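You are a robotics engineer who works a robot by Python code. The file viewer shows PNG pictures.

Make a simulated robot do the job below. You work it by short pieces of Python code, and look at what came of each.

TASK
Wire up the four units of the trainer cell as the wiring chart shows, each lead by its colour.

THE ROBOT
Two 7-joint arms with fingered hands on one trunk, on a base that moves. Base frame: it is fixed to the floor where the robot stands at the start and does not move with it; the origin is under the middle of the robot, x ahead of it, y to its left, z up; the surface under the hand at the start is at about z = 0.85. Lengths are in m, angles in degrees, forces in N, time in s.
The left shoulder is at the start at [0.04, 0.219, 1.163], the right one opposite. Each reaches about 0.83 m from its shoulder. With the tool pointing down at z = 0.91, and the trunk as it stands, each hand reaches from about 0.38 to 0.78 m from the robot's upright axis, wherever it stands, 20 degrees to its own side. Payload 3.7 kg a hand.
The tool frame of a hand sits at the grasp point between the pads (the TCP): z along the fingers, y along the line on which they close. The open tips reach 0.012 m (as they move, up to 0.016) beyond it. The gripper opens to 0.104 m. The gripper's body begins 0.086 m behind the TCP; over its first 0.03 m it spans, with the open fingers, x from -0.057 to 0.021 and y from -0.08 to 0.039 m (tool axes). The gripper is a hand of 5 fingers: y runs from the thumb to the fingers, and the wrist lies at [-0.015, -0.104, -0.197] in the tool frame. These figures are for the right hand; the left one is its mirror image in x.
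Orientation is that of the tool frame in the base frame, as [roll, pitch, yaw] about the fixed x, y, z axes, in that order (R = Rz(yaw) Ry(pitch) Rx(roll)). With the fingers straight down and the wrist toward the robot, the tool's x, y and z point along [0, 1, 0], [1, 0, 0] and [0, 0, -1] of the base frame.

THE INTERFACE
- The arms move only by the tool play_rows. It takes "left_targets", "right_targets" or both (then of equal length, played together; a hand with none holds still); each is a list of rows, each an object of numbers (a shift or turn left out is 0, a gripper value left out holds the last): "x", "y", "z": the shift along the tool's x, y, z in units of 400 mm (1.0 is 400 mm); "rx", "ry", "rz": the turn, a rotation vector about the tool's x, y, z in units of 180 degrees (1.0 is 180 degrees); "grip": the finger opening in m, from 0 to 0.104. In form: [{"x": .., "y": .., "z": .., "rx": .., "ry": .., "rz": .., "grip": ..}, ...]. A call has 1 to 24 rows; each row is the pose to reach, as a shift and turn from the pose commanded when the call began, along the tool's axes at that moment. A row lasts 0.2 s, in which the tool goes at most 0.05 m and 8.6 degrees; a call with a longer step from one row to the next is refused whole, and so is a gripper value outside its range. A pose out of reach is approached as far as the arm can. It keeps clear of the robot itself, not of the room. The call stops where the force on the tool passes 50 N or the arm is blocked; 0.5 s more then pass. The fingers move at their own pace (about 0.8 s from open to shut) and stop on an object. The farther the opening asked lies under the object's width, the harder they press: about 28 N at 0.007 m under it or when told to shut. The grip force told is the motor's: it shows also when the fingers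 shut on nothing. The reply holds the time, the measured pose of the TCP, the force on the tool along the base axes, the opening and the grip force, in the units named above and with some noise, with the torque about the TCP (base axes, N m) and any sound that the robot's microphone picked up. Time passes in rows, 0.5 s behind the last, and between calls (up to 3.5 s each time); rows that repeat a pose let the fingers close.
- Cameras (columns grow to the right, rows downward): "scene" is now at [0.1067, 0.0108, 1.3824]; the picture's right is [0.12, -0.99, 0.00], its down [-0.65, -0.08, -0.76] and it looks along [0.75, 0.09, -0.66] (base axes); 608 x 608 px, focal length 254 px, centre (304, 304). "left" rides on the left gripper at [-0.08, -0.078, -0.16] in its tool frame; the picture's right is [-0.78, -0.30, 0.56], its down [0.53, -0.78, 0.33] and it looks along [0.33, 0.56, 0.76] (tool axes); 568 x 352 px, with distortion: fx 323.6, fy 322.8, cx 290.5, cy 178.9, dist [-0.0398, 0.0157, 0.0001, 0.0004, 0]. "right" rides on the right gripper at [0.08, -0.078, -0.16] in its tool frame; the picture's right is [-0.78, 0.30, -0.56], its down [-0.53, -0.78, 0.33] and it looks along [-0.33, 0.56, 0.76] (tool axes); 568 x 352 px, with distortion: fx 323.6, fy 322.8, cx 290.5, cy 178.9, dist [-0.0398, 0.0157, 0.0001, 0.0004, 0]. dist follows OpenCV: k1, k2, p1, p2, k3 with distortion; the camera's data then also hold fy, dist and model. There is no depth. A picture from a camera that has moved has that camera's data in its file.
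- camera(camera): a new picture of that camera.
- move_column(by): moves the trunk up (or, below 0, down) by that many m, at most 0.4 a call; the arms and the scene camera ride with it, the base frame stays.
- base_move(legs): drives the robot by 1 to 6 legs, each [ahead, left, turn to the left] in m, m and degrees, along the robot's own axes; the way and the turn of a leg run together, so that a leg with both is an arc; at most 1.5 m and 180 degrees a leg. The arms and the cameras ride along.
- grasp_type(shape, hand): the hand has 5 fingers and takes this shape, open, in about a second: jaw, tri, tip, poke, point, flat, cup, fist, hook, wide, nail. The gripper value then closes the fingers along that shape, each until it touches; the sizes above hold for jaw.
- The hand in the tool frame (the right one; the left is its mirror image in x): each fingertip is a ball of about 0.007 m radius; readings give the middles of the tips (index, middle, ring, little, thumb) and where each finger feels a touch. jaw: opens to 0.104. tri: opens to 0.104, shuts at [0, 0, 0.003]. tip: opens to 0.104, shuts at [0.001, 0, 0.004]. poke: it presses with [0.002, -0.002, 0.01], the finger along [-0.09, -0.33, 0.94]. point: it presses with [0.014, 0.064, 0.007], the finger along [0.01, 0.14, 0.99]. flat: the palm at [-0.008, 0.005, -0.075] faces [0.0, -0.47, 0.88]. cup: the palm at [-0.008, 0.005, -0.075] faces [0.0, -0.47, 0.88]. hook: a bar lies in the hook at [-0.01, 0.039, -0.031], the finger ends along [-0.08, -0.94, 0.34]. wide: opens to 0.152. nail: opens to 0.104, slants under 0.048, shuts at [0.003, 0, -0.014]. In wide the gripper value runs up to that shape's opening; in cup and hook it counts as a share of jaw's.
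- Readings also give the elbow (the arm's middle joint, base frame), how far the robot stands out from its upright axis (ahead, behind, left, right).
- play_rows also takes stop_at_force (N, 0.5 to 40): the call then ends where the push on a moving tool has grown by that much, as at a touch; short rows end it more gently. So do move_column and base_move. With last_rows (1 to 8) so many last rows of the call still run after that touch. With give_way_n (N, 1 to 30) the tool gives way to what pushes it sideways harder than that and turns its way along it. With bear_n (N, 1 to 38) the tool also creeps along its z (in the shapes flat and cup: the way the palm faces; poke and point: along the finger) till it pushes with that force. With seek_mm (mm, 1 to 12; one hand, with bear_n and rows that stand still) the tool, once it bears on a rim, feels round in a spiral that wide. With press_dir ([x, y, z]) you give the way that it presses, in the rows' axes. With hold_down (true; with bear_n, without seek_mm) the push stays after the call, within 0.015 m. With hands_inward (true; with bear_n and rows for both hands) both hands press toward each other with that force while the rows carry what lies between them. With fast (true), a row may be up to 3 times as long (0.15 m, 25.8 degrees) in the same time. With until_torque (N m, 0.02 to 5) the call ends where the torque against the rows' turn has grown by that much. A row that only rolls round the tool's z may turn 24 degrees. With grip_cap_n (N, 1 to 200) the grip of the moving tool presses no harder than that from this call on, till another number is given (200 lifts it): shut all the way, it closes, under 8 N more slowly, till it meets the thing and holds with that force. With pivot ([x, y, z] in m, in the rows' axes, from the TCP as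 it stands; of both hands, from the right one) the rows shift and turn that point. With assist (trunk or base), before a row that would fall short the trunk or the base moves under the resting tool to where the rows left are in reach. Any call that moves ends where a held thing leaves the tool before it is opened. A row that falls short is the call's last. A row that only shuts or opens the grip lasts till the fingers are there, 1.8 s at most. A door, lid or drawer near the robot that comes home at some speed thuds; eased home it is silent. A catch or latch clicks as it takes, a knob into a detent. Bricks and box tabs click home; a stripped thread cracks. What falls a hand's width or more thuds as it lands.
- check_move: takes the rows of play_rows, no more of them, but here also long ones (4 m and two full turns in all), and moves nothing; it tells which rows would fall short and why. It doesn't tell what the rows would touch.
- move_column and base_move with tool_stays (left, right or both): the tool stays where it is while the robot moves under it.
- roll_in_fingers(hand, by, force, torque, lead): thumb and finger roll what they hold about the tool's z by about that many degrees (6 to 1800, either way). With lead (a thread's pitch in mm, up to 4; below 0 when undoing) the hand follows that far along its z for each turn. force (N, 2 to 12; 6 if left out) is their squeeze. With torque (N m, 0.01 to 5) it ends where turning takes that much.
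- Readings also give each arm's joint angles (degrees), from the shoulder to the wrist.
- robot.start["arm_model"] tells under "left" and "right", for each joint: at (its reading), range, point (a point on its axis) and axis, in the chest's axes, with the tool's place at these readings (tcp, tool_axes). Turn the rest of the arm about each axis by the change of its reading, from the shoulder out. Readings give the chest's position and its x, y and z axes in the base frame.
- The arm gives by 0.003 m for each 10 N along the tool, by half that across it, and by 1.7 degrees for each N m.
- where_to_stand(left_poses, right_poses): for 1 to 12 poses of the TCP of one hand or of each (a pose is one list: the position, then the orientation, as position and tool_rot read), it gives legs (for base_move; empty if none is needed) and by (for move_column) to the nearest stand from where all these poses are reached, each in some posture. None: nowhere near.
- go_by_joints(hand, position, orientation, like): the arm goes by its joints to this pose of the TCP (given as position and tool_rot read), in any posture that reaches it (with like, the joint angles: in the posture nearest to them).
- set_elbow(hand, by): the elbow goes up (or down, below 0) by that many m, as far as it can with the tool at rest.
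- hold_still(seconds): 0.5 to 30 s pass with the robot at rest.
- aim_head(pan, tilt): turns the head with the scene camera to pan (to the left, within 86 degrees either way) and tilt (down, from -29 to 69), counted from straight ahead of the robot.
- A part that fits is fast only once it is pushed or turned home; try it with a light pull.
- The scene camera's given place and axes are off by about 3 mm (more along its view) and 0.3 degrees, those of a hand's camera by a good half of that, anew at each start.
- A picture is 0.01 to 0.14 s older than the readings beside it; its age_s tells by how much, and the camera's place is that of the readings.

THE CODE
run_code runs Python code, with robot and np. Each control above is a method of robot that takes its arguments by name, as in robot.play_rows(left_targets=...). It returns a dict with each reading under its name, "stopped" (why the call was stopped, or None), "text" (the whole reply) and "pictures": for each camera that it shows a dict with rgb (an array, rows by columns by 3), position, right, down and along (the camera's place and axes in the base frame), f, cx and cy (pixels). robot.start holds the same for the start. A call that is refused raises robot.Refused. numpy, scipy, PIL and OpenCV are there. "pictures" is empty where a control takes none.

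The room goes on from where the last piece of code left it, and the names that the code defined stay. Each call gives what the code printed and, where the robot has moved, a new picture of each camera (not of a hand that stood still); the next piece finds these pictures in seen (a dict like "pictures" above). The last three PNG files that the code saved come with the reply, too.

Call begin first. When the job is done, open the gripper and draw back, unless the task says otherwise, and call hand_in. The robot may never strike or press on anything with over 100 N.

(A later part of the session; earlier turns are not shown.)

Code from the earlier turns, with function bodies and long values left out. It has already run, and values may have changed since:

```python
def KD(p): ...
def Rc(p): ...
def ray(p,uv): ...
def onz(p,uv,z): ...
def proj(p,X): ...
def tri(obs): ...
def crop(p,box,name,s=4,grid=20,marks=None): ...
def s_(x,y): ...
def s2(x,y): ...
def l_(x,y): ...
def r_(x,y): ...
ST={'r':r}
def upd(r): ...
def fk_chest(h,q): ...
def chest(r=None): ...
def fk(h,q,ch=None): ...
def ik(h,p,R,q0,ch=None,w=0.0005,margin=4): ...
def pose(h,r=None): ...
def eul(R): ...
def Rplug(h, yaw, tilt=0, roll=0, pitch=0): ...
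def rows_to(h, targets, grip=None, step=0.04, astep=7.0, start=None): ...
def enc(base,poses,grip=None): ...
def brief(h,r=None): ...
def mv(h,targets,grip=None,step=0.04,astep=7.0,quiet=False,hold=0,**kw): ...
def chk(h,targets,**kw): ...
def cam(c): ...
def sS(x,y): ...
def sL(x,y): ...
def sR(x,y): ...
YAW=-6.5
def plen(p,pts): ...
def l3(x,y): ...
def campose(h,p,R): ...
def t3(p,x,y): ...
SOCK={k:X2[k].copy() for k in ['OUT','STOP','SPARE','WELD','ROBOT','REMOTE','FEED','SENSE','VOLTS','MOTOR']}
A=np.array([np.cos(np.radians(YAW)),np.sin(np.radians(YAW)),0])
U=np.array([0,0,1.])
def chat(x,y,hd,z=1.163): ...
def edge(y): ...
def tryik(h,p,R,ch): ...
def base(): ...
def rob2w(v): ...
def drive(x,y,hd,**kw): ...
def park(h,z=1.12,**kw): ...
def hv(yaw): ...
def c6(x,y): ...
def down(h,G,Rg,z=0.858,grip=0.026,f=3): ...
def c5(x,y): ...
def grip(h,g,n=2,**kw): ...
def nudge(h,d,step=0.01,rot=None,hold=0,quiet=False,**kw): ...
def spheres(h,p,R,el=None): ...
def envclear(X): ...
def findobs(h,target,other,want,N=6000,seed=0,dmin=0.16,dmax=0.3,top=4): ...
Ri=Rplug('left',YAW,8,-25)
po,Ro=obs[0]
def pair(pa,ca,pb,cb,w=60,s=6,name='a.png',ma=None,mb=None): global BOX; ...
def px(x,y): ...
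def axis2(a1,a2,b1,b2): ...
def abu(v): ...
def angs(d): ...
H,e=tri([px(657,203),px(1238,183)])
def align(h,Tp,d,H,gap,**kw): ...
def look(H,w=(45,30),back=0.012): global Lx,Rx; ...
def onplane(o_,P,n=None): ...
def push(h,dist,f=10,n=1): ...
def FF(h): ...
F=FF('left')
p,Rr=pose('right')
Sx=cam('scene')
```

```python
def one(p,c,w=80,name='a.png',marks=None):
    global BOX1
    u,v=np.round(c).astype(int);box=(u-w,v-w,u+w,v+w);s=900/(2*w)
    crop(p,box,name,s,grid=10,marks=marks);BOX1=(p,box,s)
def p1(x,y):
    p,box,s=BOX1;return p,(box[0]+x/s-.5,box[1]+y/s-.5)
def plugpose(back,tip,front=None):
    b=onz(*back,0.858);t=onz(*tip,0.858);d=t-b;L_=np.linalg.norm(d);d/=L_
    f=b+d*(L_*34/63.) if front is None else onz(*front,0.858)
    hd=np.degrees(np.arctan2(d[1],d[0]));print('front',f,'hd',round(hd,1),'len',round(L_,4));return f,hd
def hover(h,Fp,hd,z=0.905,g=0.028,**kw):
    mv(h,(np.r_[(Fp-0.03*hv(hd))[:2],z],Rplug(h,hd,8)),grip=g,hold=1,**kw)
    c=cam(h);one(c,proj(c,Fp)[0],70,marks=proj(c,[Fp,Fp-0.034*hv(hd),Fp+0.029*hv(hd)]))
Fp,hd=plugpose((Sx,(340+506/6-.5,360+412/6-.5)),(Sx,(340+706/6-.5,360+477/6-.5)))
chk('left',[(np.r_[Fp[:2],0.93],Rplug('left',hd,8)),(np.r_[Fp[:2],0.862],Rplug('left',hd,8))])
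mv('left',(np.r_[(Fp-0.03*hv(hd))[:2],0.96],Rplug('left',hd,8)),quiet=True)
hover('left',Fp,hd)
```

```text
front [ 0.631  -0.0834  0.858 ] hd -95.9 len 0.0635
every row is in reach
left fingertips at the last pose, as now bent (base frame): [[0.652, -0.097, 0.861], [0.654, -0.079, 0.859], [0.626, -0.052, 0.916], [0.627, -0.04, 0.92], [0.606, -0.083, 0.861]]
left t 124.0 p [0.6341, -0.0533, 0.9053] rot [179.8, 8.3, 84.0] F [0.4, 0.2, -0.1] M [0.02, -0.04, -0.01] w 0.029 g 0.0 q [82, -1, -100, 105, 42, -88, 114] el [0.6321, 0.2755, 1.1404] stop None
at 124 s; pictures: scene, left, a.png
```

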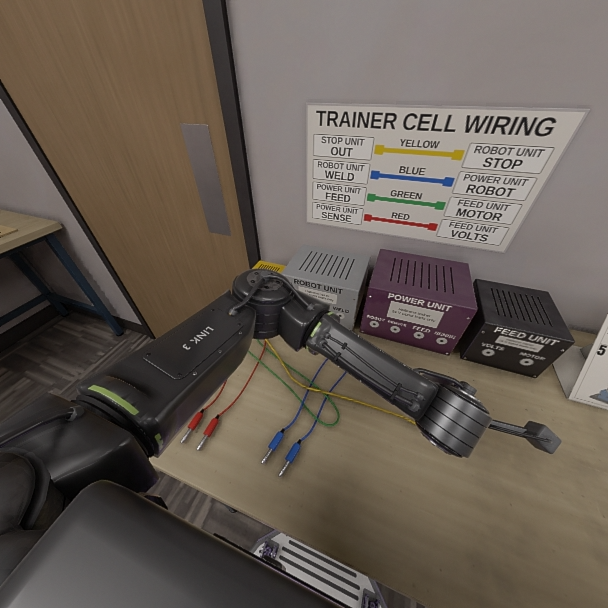

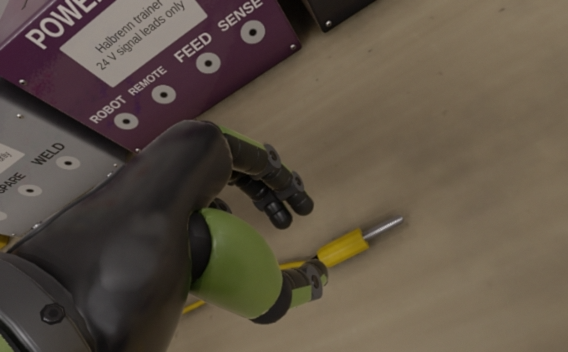

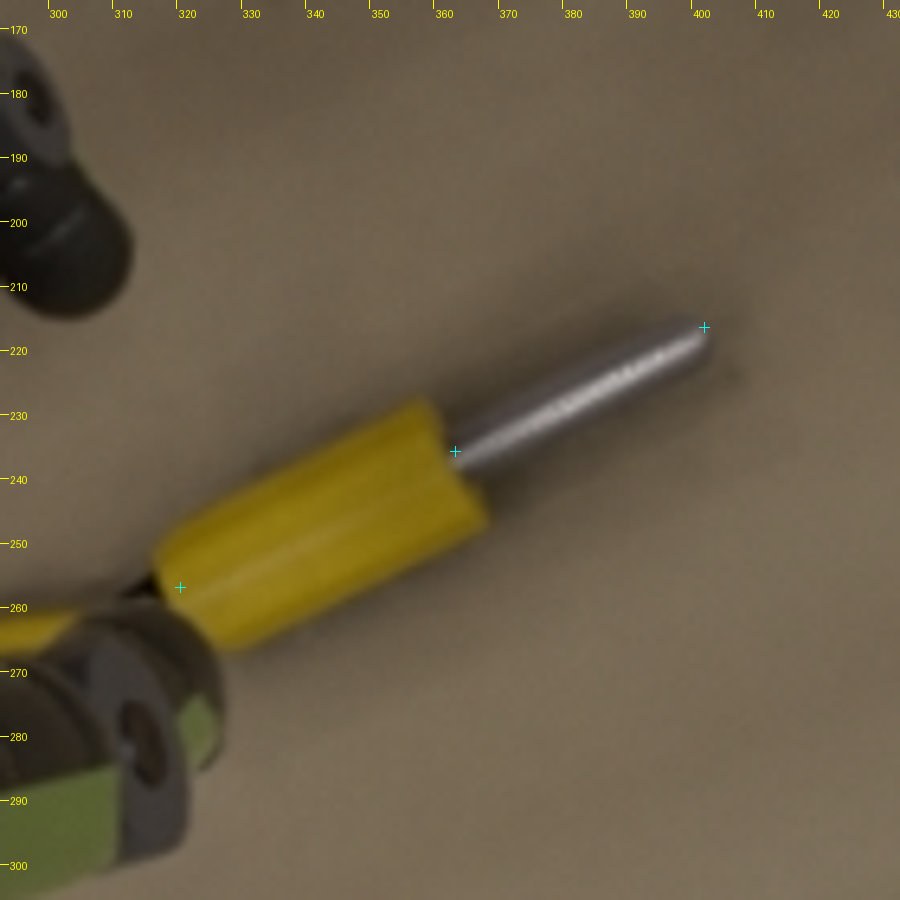

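```python
def pick(h,Fp,hd,off=0.0185,g=0.026,lift=0.03):
    G=Fp-off*hv(hd);Rg=Rplug(h,hd,8)
    mv(h,(np.r_[G[:2],0.88],Rg),grip=g,quiet=True,hold=1)
    p=pose(h)[0];e=np.r_[G[:2]-p[:2],0];print('xy err',e)
    r=nudge(h,e*0.7+[0,0,0.858-p[2]],step=0.003,stop_at_force=3)
    if pose(h)[0][2]>0.8675: print('too high, not closing');return
    grip(h,0.0,n=3,grip_cap_n=22)
    nudge(h,[0,0,lift],step=0.006)
    c=cam(h);one(c,(320 if h=='left' else 260,235),70)
Fp,hd=plugpose(p1(180,597),p1(708,336),p1(456,458))
pick('left',Fp,hd)
```

```text
front [ 0.6304 -0.083   0.858 ] hd -96.0 len 0.0634
xy err [-0.0003  0.0001  0.    ]
left t 127.0 p [0.632, -0.0665, 0.8631] rot [179.9, 8.2, 83.9] F [-0.2, 0.5, 1.0] M [0.05, -0.03, 0.0] w 0.0279 g 0.1 q [65, -2, -92, 99, 27, -93, 102] el [0.6043, 0.2736, 1.0536] stop stopped in row 8 (left hand): the force on the tool changed by as much as was asked; the commanded pose now lies on the row's line, as far along as the tool got
    left_touch : [None, [0.012, 0.0183, 0.0116], None, None, None]
    stopped in row 8 (left hand) : the force on the tool changed by as much as was asked; the commanded pose now lies on the row's line, as far along as the tool got
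left t 129.0 p [0.6322, -0.0638, 0.8629] rot [180.0, 8.2, 83.9] F [0.15, 0.11, 1.58] M [-0.02, -0.01, 0.01] w 0.0087 g 21.9 q [65, -2, -92, 100, 28, -93, 102] el [0.6073, 0.2752, 1.0522] stop None
    left_touch : [[-0.0085, 0.0063, 0.0033], [0.0076, 0.0069, 0.0045], None, None, [-0.0002, -0.009, 0.0036]]
   tips [[-0.0072, 0.0101, 0.0045], [0.0071, 0.0103, 0.0044]] [-0.0015, -0.0143, 0.0024]
left t 130.3 p [0.6332, -0.0663, 0.8934] rot [179.9, 8.2, 83.9] F [0.1, -0.1, -0.3] M [0.04, 0.0, -0.05] w 0.0088 g 21.6 q [67, -2, -89, 102, 30, -96, 101] el [0.6075, 0.2732, 1.0633] stop None
    left_touch : [[-0.0079, 0.0062, 0.0052], [0.0084, 0.0058, 0.0039], None, None, [-0.0002, -0.0087, 0.0041]]
at 130 s; pictures: scene, left, a.png
```

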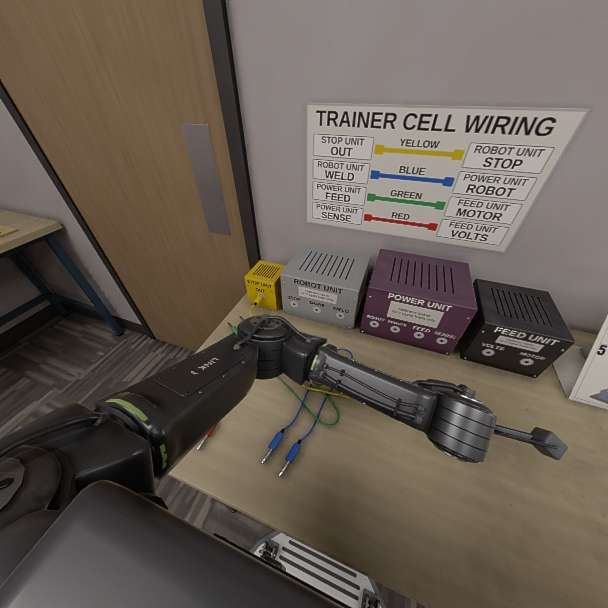

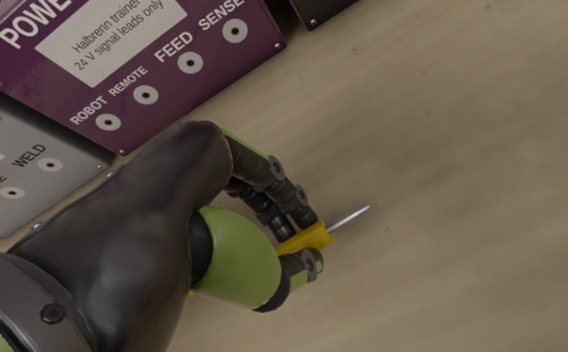

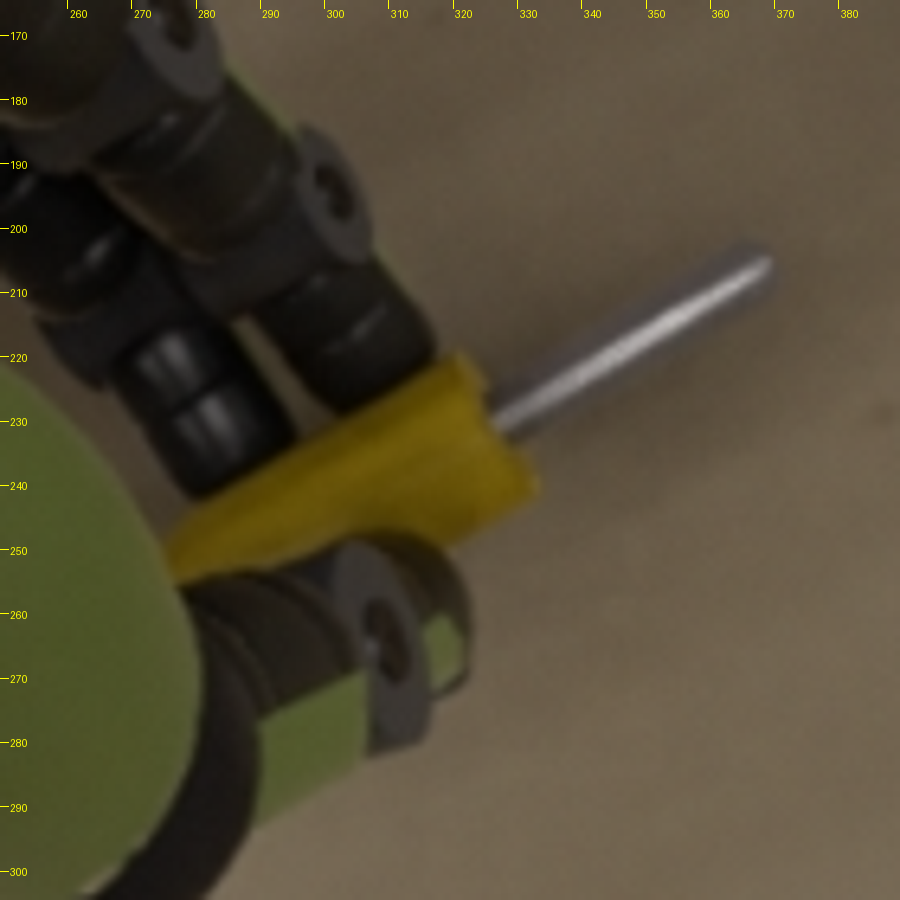

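```python
OBS={'right':(po-0.012*A-SOCK['OUT'],Ro)}
s='STOP'
way=[(np.array([0.64,-0.04,0.95]),Rplug('left',-96,8)),(np.array([0.70,0.2,0.96]),Rplug('left',-40,8,-15)),(SOCK[s]-0.12*A+0.03*U,Ri),(SOCK[s]-0.095*A+0.008*U,Ri)]
chk('left',way+[(SOCK[s]-0.015*A,Ri)])
mv('left',way,step=0.03)
pO=SOCK[s]+OBS['right'][0]
way=[(np.array([0.66,-0.1,1.05]),Rplug('right',90,20)),(pO+np.array([-0.07,-0.08,0.05]),Ro),(pO,Ro)]
chk('right',way)
mv('right',way,hold=1)
H=SOCK[s];look(H,back=0.04,w=(90,60))
```

```text
every row is in reach
left fingertips at the last pose, as now bent (base frame): [[0.891, 0.311, 0.894], [0.874, 0.311, 0.892], [0.851, 0.329, 0.959], [0.838, 0.331, 0.962], [0.88, 0.289, 0.904]]
!! stopped/short stopped in row 19 (left hand): the held thing left the tool; the commanded pose is now the measured one 0.0011051501405249424
left t 135.0 p [0.802, 0.3125, 0.9092] rot [-155.2, 7.3, 176.7] F [0.3, 0.2, -0.6] M [0.02, -0.01, 0.06] w 0.0003 g 14.1 q [78, 47, -84, 96, 68, -93, 142] el [0.5696, 0.5297, 1.1416] stop stopped in row 19 (left hand): the held thing left the tool; the commanded pose is now the measured one
    stopped in row 19 (left hand) : the held thing left the tool; the commanded pose is now the measured one
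every row is in reach
right fingertips at the last pose, as now bent (base frame): [[0.771, 0.145, 0.971], [0.771, 0.136, 0.96], [0.77, 0.12, 0.953], [0.77, 0.109, 0.947], [0.798, 0.183, 0.958]]
right t 139.1 p [0.7874, 0.1801, 0.9272] rot [164.1, -42.7, 99.4] F [-0.5, -0.1, 0.3] M [0.02, 0.01, 0.03] w 0.0001 g 0.1 q [46, 18, -62, 99, 21, -46, 80] el [0.4865, -0.2007, 0.9763] stop None
at 139 s; pictures: scene, right, left, a.png
```

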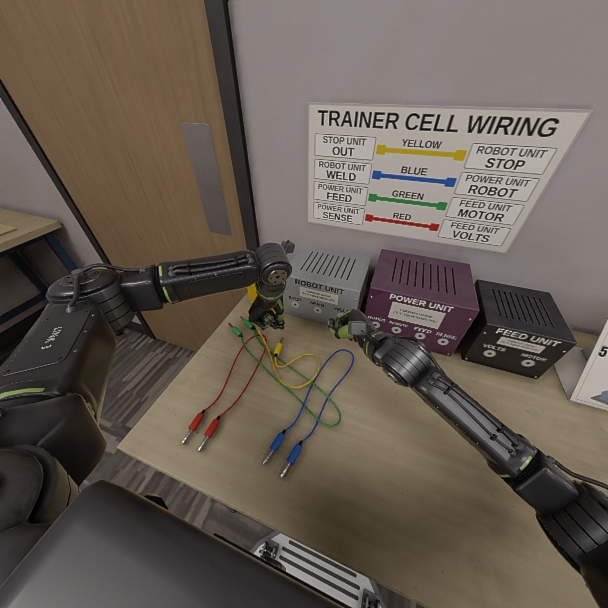

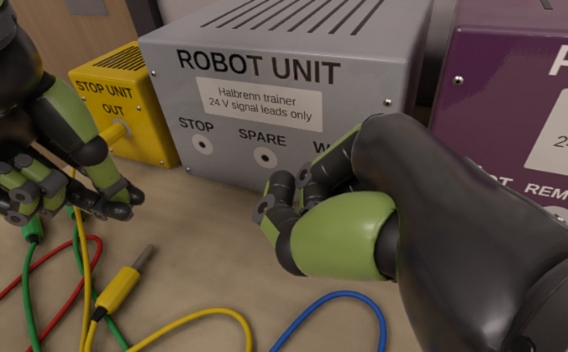

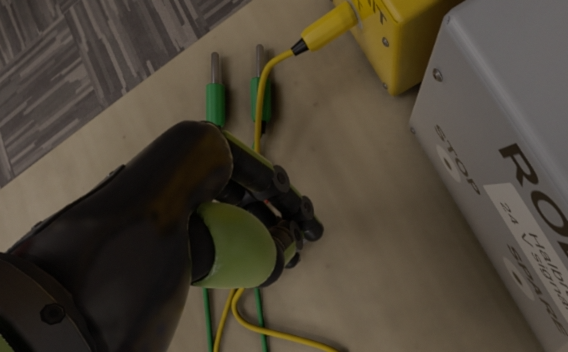

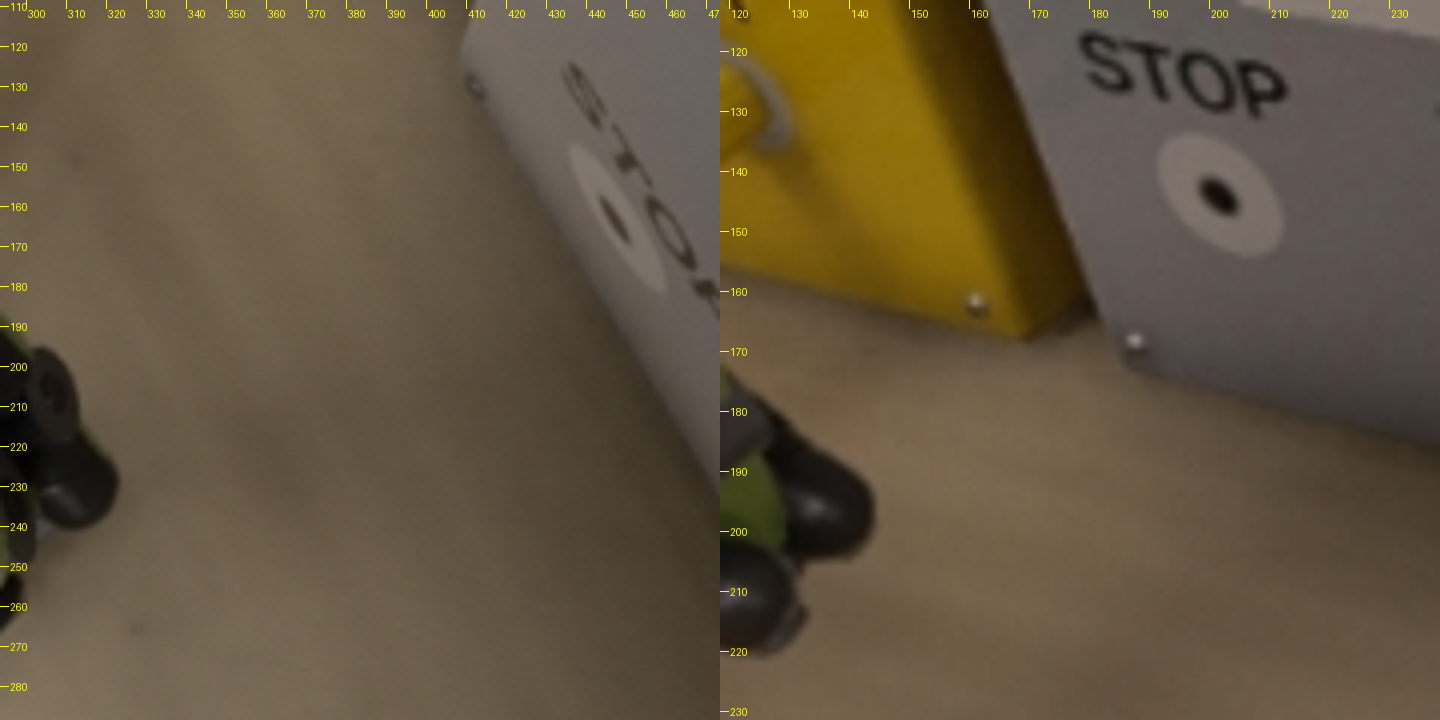

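```python
Fp,hd=plugpose((Rx,(103,305)),(Rx,(152,246)))
p,Rr=pose('right')
mv('right',(p+np.array([-0.06,-0.10,0.06]),Rr))
mv('left',(np.array([0.76,0.31,0.94]),Rplug('left',hd,8,-10)),grip=0.028,quiet=True)
chk('left',[(np.r_[Fp[:2],0.92],Rplug('left',hd,8)),(np.r_[Fp[:2],0.862],Rplug('left',hd,8))])
hover('left',Fp,hd)
```

```text
front [0.7762 0.3165 0.858 ] hd -3.7 len 0.059
right t 140.8 p [0.727, 0.0814, 0.9863] rot [164.0, -42.7, 99.5] F [-0.2, 0.2, -0.4] M [0.03, -0.04, -0.02] w 0.0001 g 0.1 q [45, 38, -56, 122, 32, -51, 80] el [0.4445, -0.3011, 1.009] stop None
every row is in reach
left fingertips at the last pose, as now bent (base frame): [[0.786, 0.338, 0.858], [0.769, 0.339, 0.856], [0.743, 0.313, 0.912], [0.73, 0.312, 0.918], [0.775, 0.296, 0.859]]
left t 143.7 p [0.7457, 0.3201, 0.9048] rot [179.7, 7.9, 175.9] F [0.9, -0.5, -0.7] M [0.01, 0.0, 0.01] w 0.0291 g 0.0 q [81, 39, -95, 106, 61, -115, 160] el [0.5977, 0.489, 1.1452] stop None
at 144 s; pictures: scene, right, left, a.png
```

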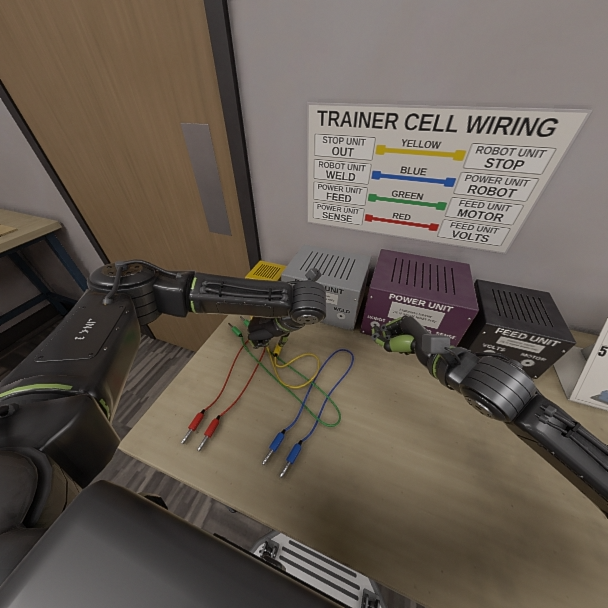

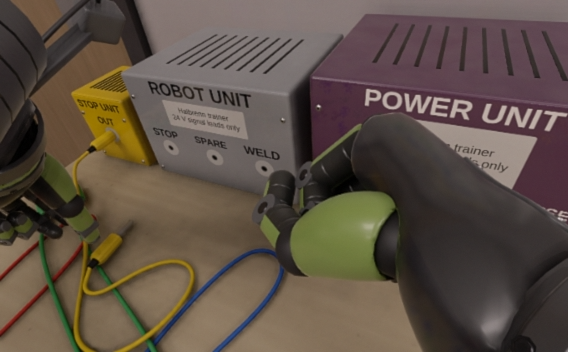

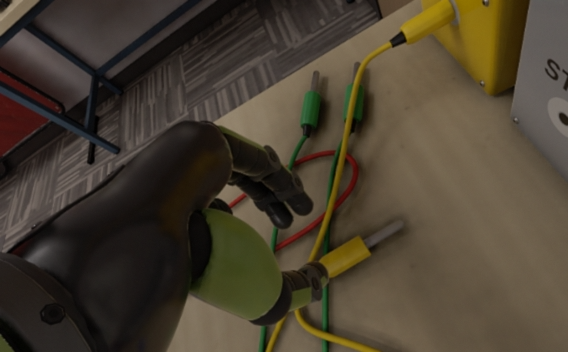

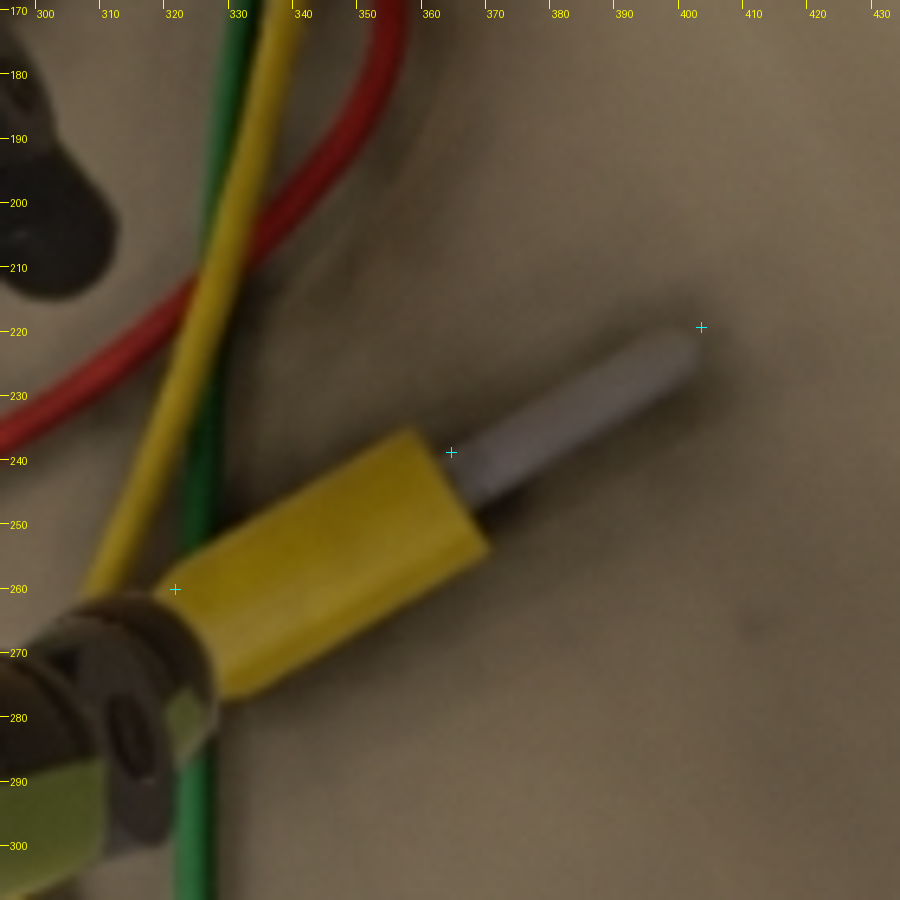

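```python
Lx=cam('left');Rx=cam('right')
pair(Lx,(345,240),Rx,(105,255),w=(75,50))
```

```text
at 144 s; pictures: a.png
```

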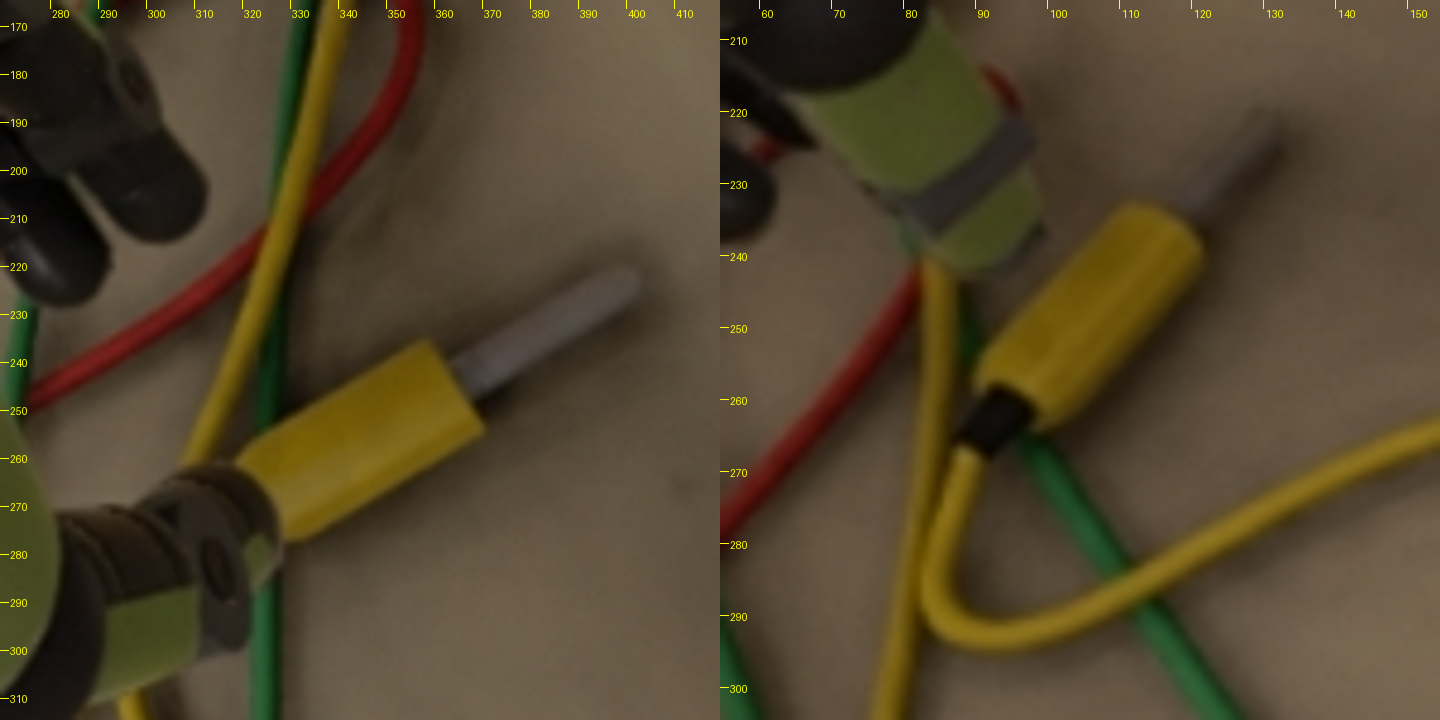

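```python
Tp,e=tri([px(622,284),px(1260,133)]);print('tip',Tp,e)
Fp,e=tri([px(456,385),px(1168,232)]);print('front',Fp,e)
d=axis2(px(622,284),px(285,490),px(1260,133),px(1012,402));print(angs(d))
hd=angs(d)[0]
for n,a in dict(g1=(266,420),g2=(272,330),g3=(280,200),g4=(266,560),y1=(198,460),y2=(245,330),y3=(290,210),r1=(200,290),r2=(340,180)).items():
    X=onz(*px(*a),0.8525 if n[0]!='y' else 0.856)-Fp;print(n,round(X@hv(hd)*1000),round(X@hv(hd+90)*1000))
```

```text
tip [0.7997 0.3149 0.8586] [array([-3. , -0.8]), array([ 1.8, -0.4])]
front [0.774  0.3118 0.8636] [array([-1.4, -0.4]), array([ 0.9, -0.1])]
(np.float64(3.6), np.float64(-5.8))
g1 -28 15
g2 -20 27
g3 -8 45
g4 -38 -3
y1 -39 14
y2 -23 28
y3 -7 40
r1 -27 40
r2 2 41
at 144 s; pictures: none, as the robot has not moved
```

```python
r=upd(robot.grasp_type(shape='tip',hand='left'))
grip('left',0.026)
hd=0.0
G=Fp-0.011*hv(hd);Rg=Rplug('left',hd-6,8)
mv('left',(np.r_[G[:2],0.882],Rg),grip=0.028,hold=1)
p=pose('left')[0]
nudge('left',np.r_[(G[:2]-p[:2])*0.7,0.857-p[2]],step=0.003,stop_at_force=3)
c=cam('left');one(c,(320,235),70)
```

```text
left t 146.4 p [0.7458, 0.3199, 0.9047] rot [179.8, 7.9, 175.9] F [0.22, -0.06, 0.13] M [0.02, -0.01, -0.02] w 0.0227 g 0.1 q [81, 39, -95, 106, 61, -115, 160] el [0.5977, 0.489, 1.1452] stop None
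   tips [[-0.0003, 0.0165, 0.0037], [0.0095, -0.0038, -0.0479]] [-0.0002, -0.0186, 0.0035]
left t 147.2 p [0.7648, 0.3107, 0.8818] rot [179.8, 7.8, 173.9] F [-0.3, -0.1, 0.5] M [-0.01, -0.02, 0.0] w 0.0269 g 0.0 q [82, 36, -99, 101, 60, -109, 158] el [0.6015, 0.4793, 1.1424] stop None
left t 149.5 p [0.7614, 0.3106, 0.8625] rot [179.9, 7.9, 174.0] F [-0.4, -0.1, 0.1] M [0.0, 0.0, 0.03] w 0.0276 g 0.2 q [79, 35, -100, 99, 58, -107, 159] el [0.606, 0.4754, 1.1357] stop stopped in row 9 (left hand): the force on the tool changed by as much as was asked; the commanded pose now lies on the row's line, as far along as the tool got
    left_touch : [None, None, None, None, [0.0042, -0.023, 0.0127]]
    stopped in row 9 (left hand) : the force on the tool changed by as much as was asked; the commanded pose now lies on the row's line, as far along as the tool got
at 149 s; pictures: scene, left, a.png
```

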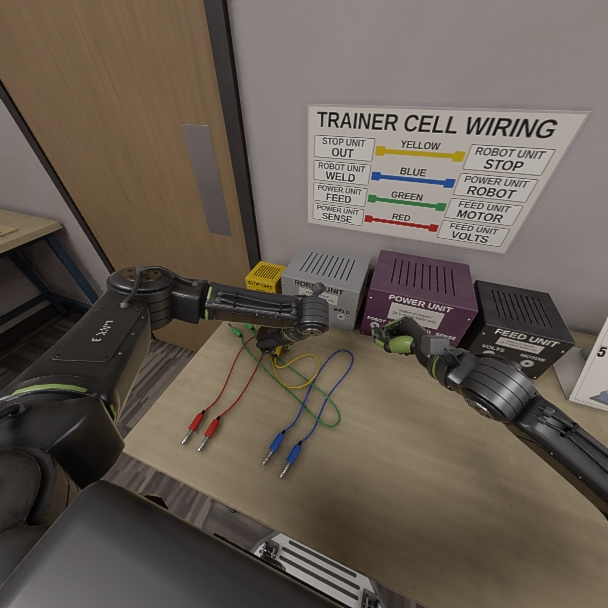

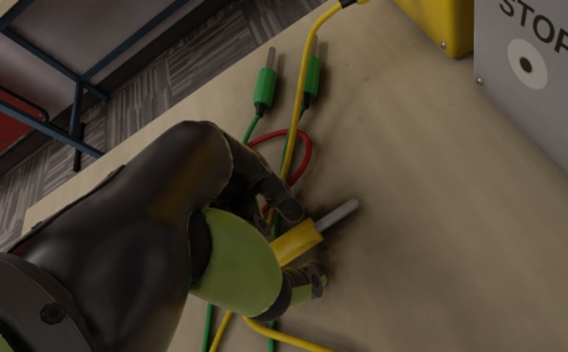

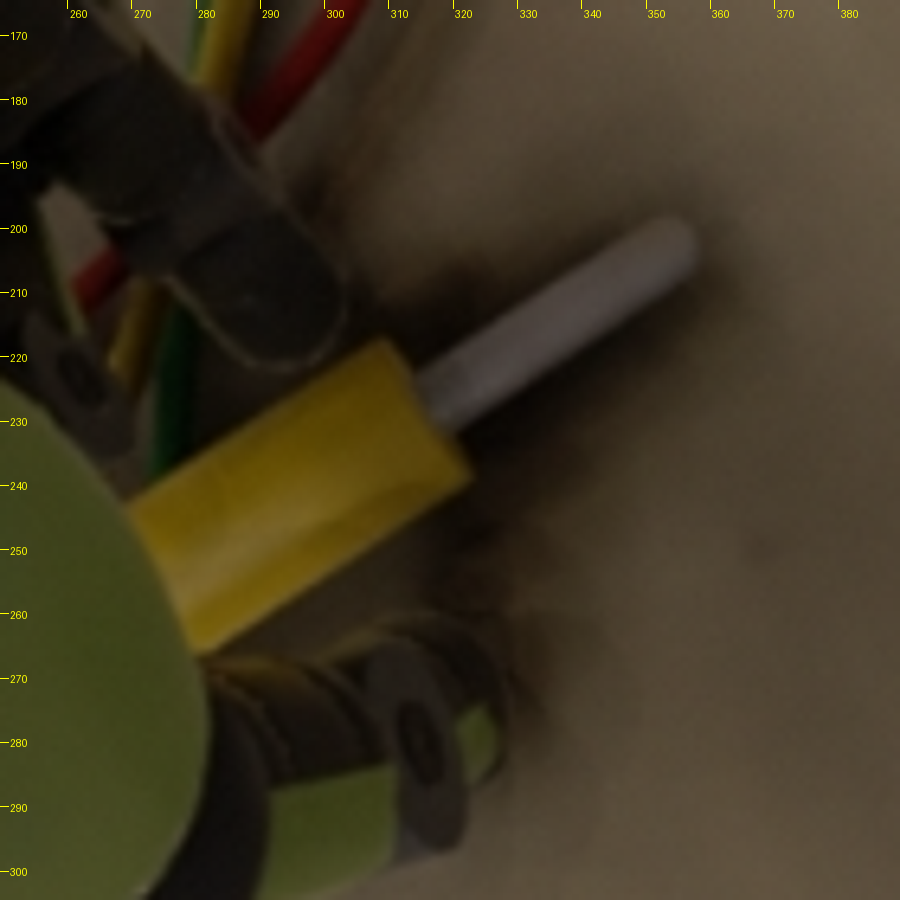

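```python
grip('left',0.0,n=3,grip_cap_n=6)
nudge('left',[0.006,0,0.005],step=0.005,quiet=True)
nudge('left',[0.036,-0.028,0.0],rot=[0,0,-14],step=0.012)
nudge('left',[0,0,-0.008],step=0.003,stop_at_force=2)
c=cam('left');one(c,(320,235),70,'b.png')
grip('left',0.03,n=2)
nudge('left',[-0.01,0,0.04],step=0.01)
r=upd(robot.grasp_type(shape='tri',hand='left'))
grip('left',0.028)
c=cam('left');one(c,(350,235),70)
```

```text
left t 151.4 p [0.7613, 0.3108, 0.8625] rot [179.9, 7.9, 174.0] F [0.01, -0.14, 0.91] M [-0.02, 0.03, 0.01] w 0.0094 g 6.3 q [79, 35, -100, 99, 58, -107, 159] el [0.606, 0.4754, 1.1357] stop None
    left_touch : [[-0.001, 0.0093, 0.004], None, None, None, [0.0013, -0.007, 0.0038]]
   tips [[-0.0011, 0.0131, 0.0042], [0.0079, -0.0027, -0.0554]] [0.0001, -0.0125, 0.0025]
left t 153.4 p [0.8044, 0.2839, 0.8685] rot [180.0, 7.9, 160.3] F [0.7, 0.4, 0.1] M [-0.01, 0.01, 0.03] w 0.0095 g 6.0 q [82, 32, -101, 94, 53, -100, 145] el [0.615, 0.46, 1.1435] stop None
    left_touch : [[-0.0026, 0.0086, 0.0036], None, None, None, [-0.0007, -0.0071, 0.003]]
left t 154.7 p [0.8044, 0.2836, 0.8627] rot [180.0, 8.0, 160.3] F [0.0, -0.5, -0.1] M [-0.02, 0.0, -0.04] w 0.0098 g 5.8 q [81, 32, -101, 94, 52, -100, 145] el [0.6138, 0.459, 1.1367] stop stopped in row 3 (left hand): the force on the tool changed by as much as was asked; the commanded pose now lies on the row's line, as far along as the tool got
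    left_touch : [[-0.0009, 0.0089, 0.0043], None, None, None, [-0.0007, -0.0077, 0.0036]]
    stopped in row 3 (left hand) : the force on the tool changed by as much as was asked; the commanded pose now lies on the row's line, as far along as the tool got
left t 157.0 p [0.8041, 0.285, 0.8628] rot [180.0, 8.0, 160.3] F [0.07, 0.07, 0.16] M [-0.01, 0.01, -0.02] w 0.0327 g 0.0 q [81, 32, -101, 94, 52, -100, 145] el [0.6138, 0.459, 1.1367] stop None
   tips [[-0.0004, 0.0222, 0.0043], [0.008, -0.0034, -0.047]] [0.0, -0.0224, 0.0017]
left t 158.4 p [0.7952, 0.2848, 0.9032] rot [180.0, 8.0, 160.3] F [0.1, 0.4, 1.0] M [0.01, 0.0, 0.04] w 0.0327 g 0.0 q [84, 34, -99, 99, 55, -105, 145] el [0.612, 0.4648, 1.1552] stop None
left t 161.3 p [0.7951, 0.2845, 0.9031] rot [180.0, 8.0, 160.3] F [-0.16, 0.12, 0.07] M [0.01, -0.03, 0.02] w 0.0289 g 0.0 q [84, 34, -99, 99, 55, -105, 145] el [0.612, 0.4648, 1.1552] stop None
   tips [[-0.0082, 0.0212, 0.0037], [0.0097, 0.0211, 0.0038]] [-0.0007, -0.0214, 0.0027]
at 161 s; pictures: scene, left, b.png, a.png
```

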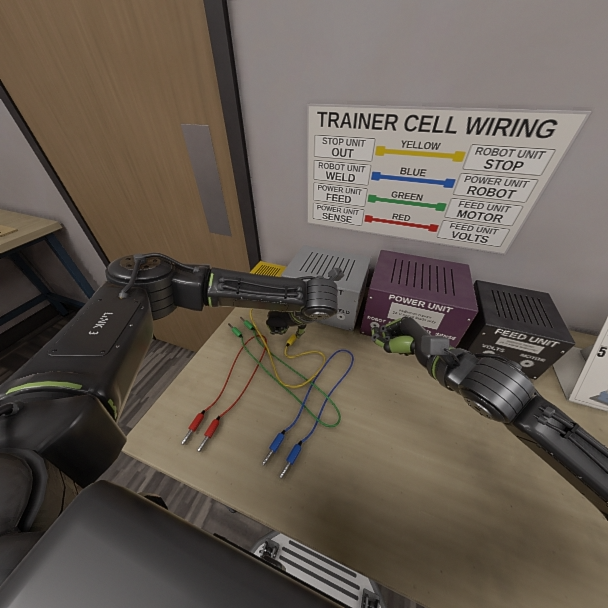

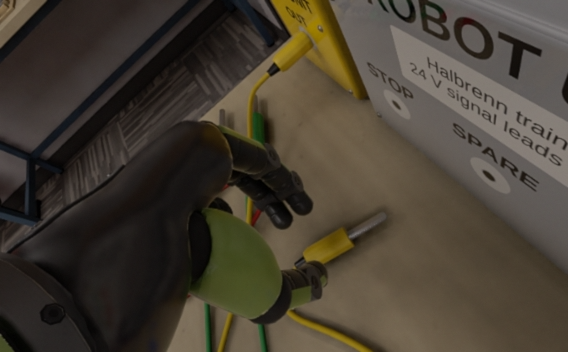

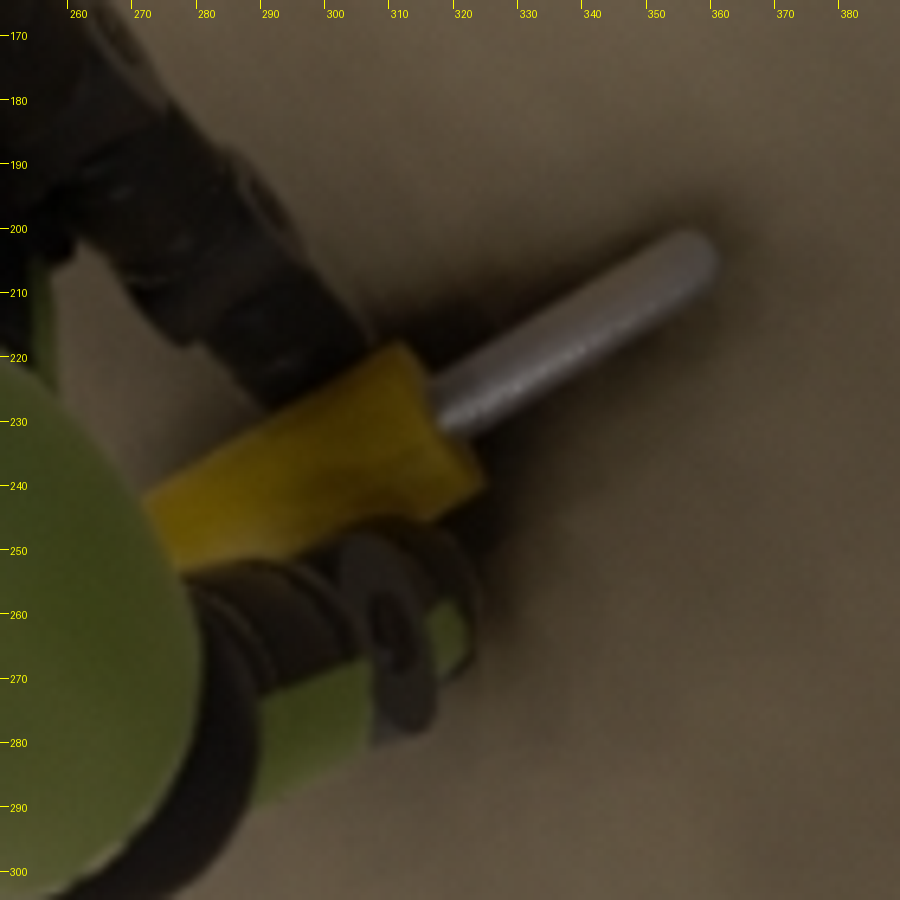

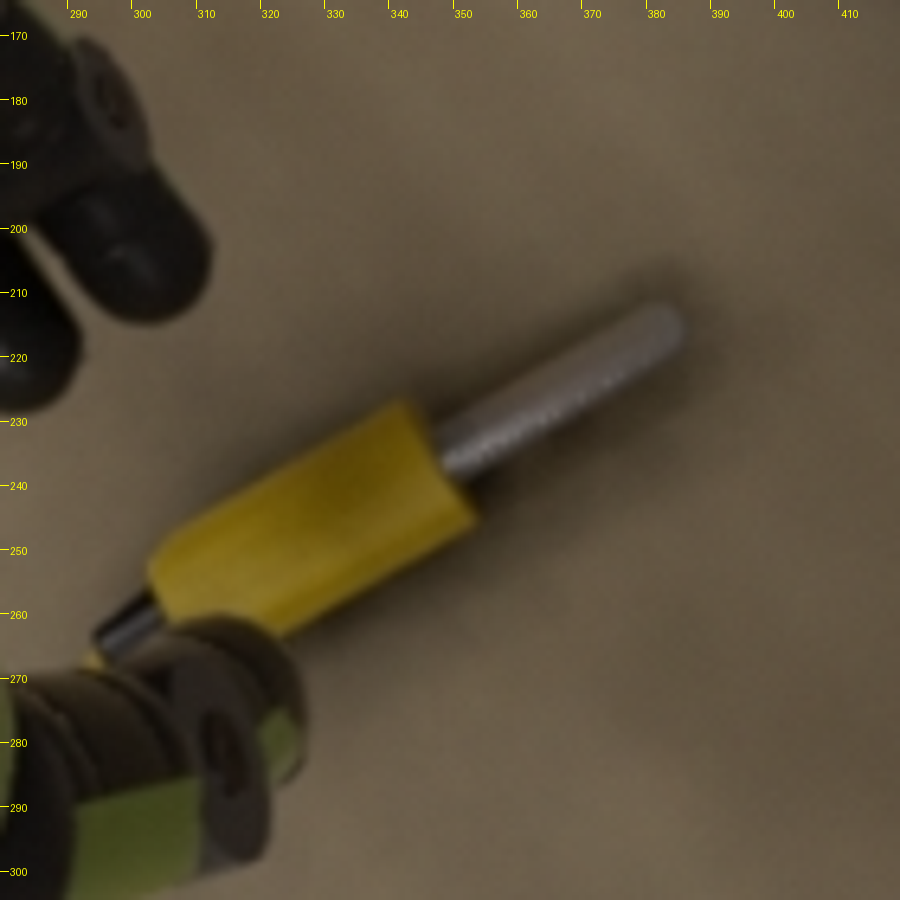

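```python
def pick(h,Fp,hd,off=0.0185,g=0.026,lift=0.03,cap=9,tilt=7,bear=5):
    G=Fp-off*hv(hd);Rg=Rplug(h,hd,tilt)
    mv(h,(np.r_[G[:2],0.88],Rg),grip=g,quiet=True,hold=1)
    p=pose(h)[0];e=np.r_[G[:2]-p[:2],0];print('xy err',e)
    r=nudge(h,e*0.7+[0,0,0.858-p[2]],step=0.003,stop_at_force=3)
    if pose(h)[0][2]>0.8675: print('too high, not closing');return
    r=upd(robot.play_rows(**{h+'_targets':[{'grip':g}]*3+[{'grip':0.0}]*4},bear_n=bear,grip_cap_n=cap));brief(h)
    nudge(h,[0,0,lift],step=0.006);print(ST['r'][h+'_fingertips'])
    c=cam(h);one(c,(320 if h=='left' else 260,235),70)
Fp,hd=plugpose(p1(168,600),p1(686,318),p1(444,460))
pick('left',Fp,hd)
```

```text
front [0.817  0.2817 0.858 ] hd -17.6 len 0.0644
xy err [0.0001 0.0014 0.    ]
left t 164.2 p [0.798, 0.287, 0.8633] rot [179.8, 6.9, 162.2] F [0.7, 0.7, 2.7] M [0.06, 0.03, 0.01] w 0.0252 g 0.1 q [81, 32, -101, 94, 54, -101, 146] el [0.6148, 0.4593, 1.1384] stop stopped in row 7 (left hand): the force on the tool changed by as much as was asked; the commanded pose now lies on the row's line, as far along as the tool got
    left_touch : [None, [0.0134, 0.0179, 0.0116], None, None, None]
    stopped in row 7 (left hand) : the force on the tool changed by as much as was asked; the commanded pose now lies on the row's line, as far along as the tool got
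left t 166.5 p [0.7984, 0.2884, 0.8626] rot [179.8, 6.9, 162.2] F [0.48, 1.32, 4.33] M [0.04, -0.01, -0.07] w 0.0099 g 9.2 q [81, 32, -101, 94, 54, -101, 146] el [0.6122, 0.4592, 1.1371] stop None
    left_touch : [[-0.0093, 0.0079, 0.0047], [0.0111, 0.0095, 0.0066], None, None, [-0.0001, -0.0076, 0.0033]]
left t 168.0 p [0.7982, 0.2887, 0.8897] rot [-180.0, 7.0, 162.2] F [-0.1, 0.8, -0.1] M [0.0, 0.02, -0.03] w 0.0097 g 8.9 q [83, 33, -99, 96, 56, -104, 145] el [0.6129, 0.4649, 1.1513] stop None
    left_touch : [[-0.0094, 0.0072, 0.0053], [0.0091, 0.0083, 0.0035], None, None, [0.0004, -0.0078, 0.0025]]
[[-0.0088, 0.0127, 0.0042], [0.0093, 0.0131, 0.004], [0.0243, -0.0054, -0.0659], [0.0361, -0.0052, -0.0696], [-0.0002, -0.0128, 0.0032]]
at 168 s; pictures: scene, left, a.png
```

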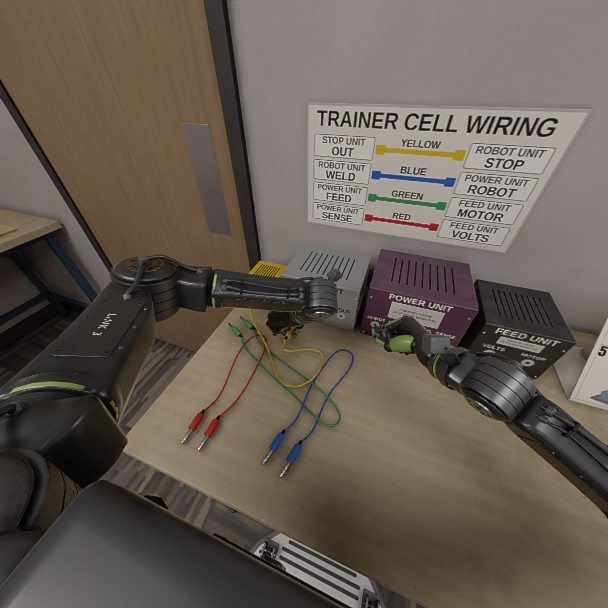

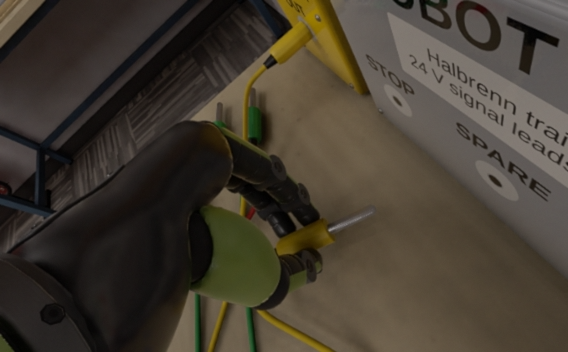

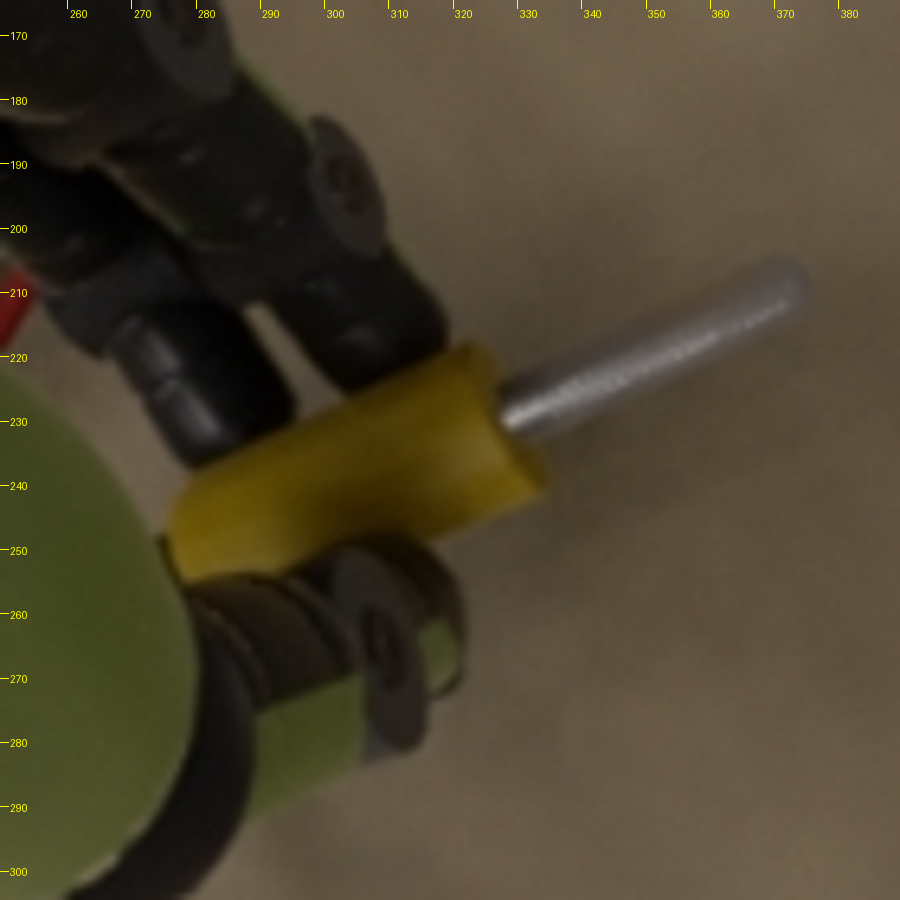

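```python
Ri=Rplug('left',YAW+3,7,-25)
r=mv('left',(SOCK[s]-0.095*A+0.008*U,Ri),step=0.02,astep=5)
if not r['stopped']:
    mv('right',(pO,Ro),hold=1)
    H=SOCK[s];look(H,back=0.04,w=(90,60))
```

```text
left t 169.6 p [0.8029, 0.3121, 0.9084] rot [-154.8, 6.2, 179.4] F [-0.3, -0.6, -0.9] M [0.0, 0.01, 0.0] w 0.0097 g 9.3 q [80, 47, -87, 94, 71, -92, 144] el [0.5744, 0.5285, 1.1509] stop None
    left_touch : [[-0.0097, 0.0075, 0.0052], [0.0088, 0.0082, 0.0032], None, None, [0.0008, -0.0078, 0.0039]]
right t 171.1 p [0.7888, 0.1836, 0.9287] rot [164.1, -42.8, 99.6] F [-0.3, 0.6, 0.0] M [-0.01, 0.0, 0.02] w 0.0001 g 0.1 q [46, 17, -62, 98, 21, -46, 79] el [0.4892, -0.199, 0.9783] stop None
    left_touch : [[-0.0103, 0.0069, 0.0054], [0.0084, 0.0074, 0.0029], None, None, [-0.0006, -0.0082, 0.0041]]
at 171 s; pictures: scene, right, left, a.png
```

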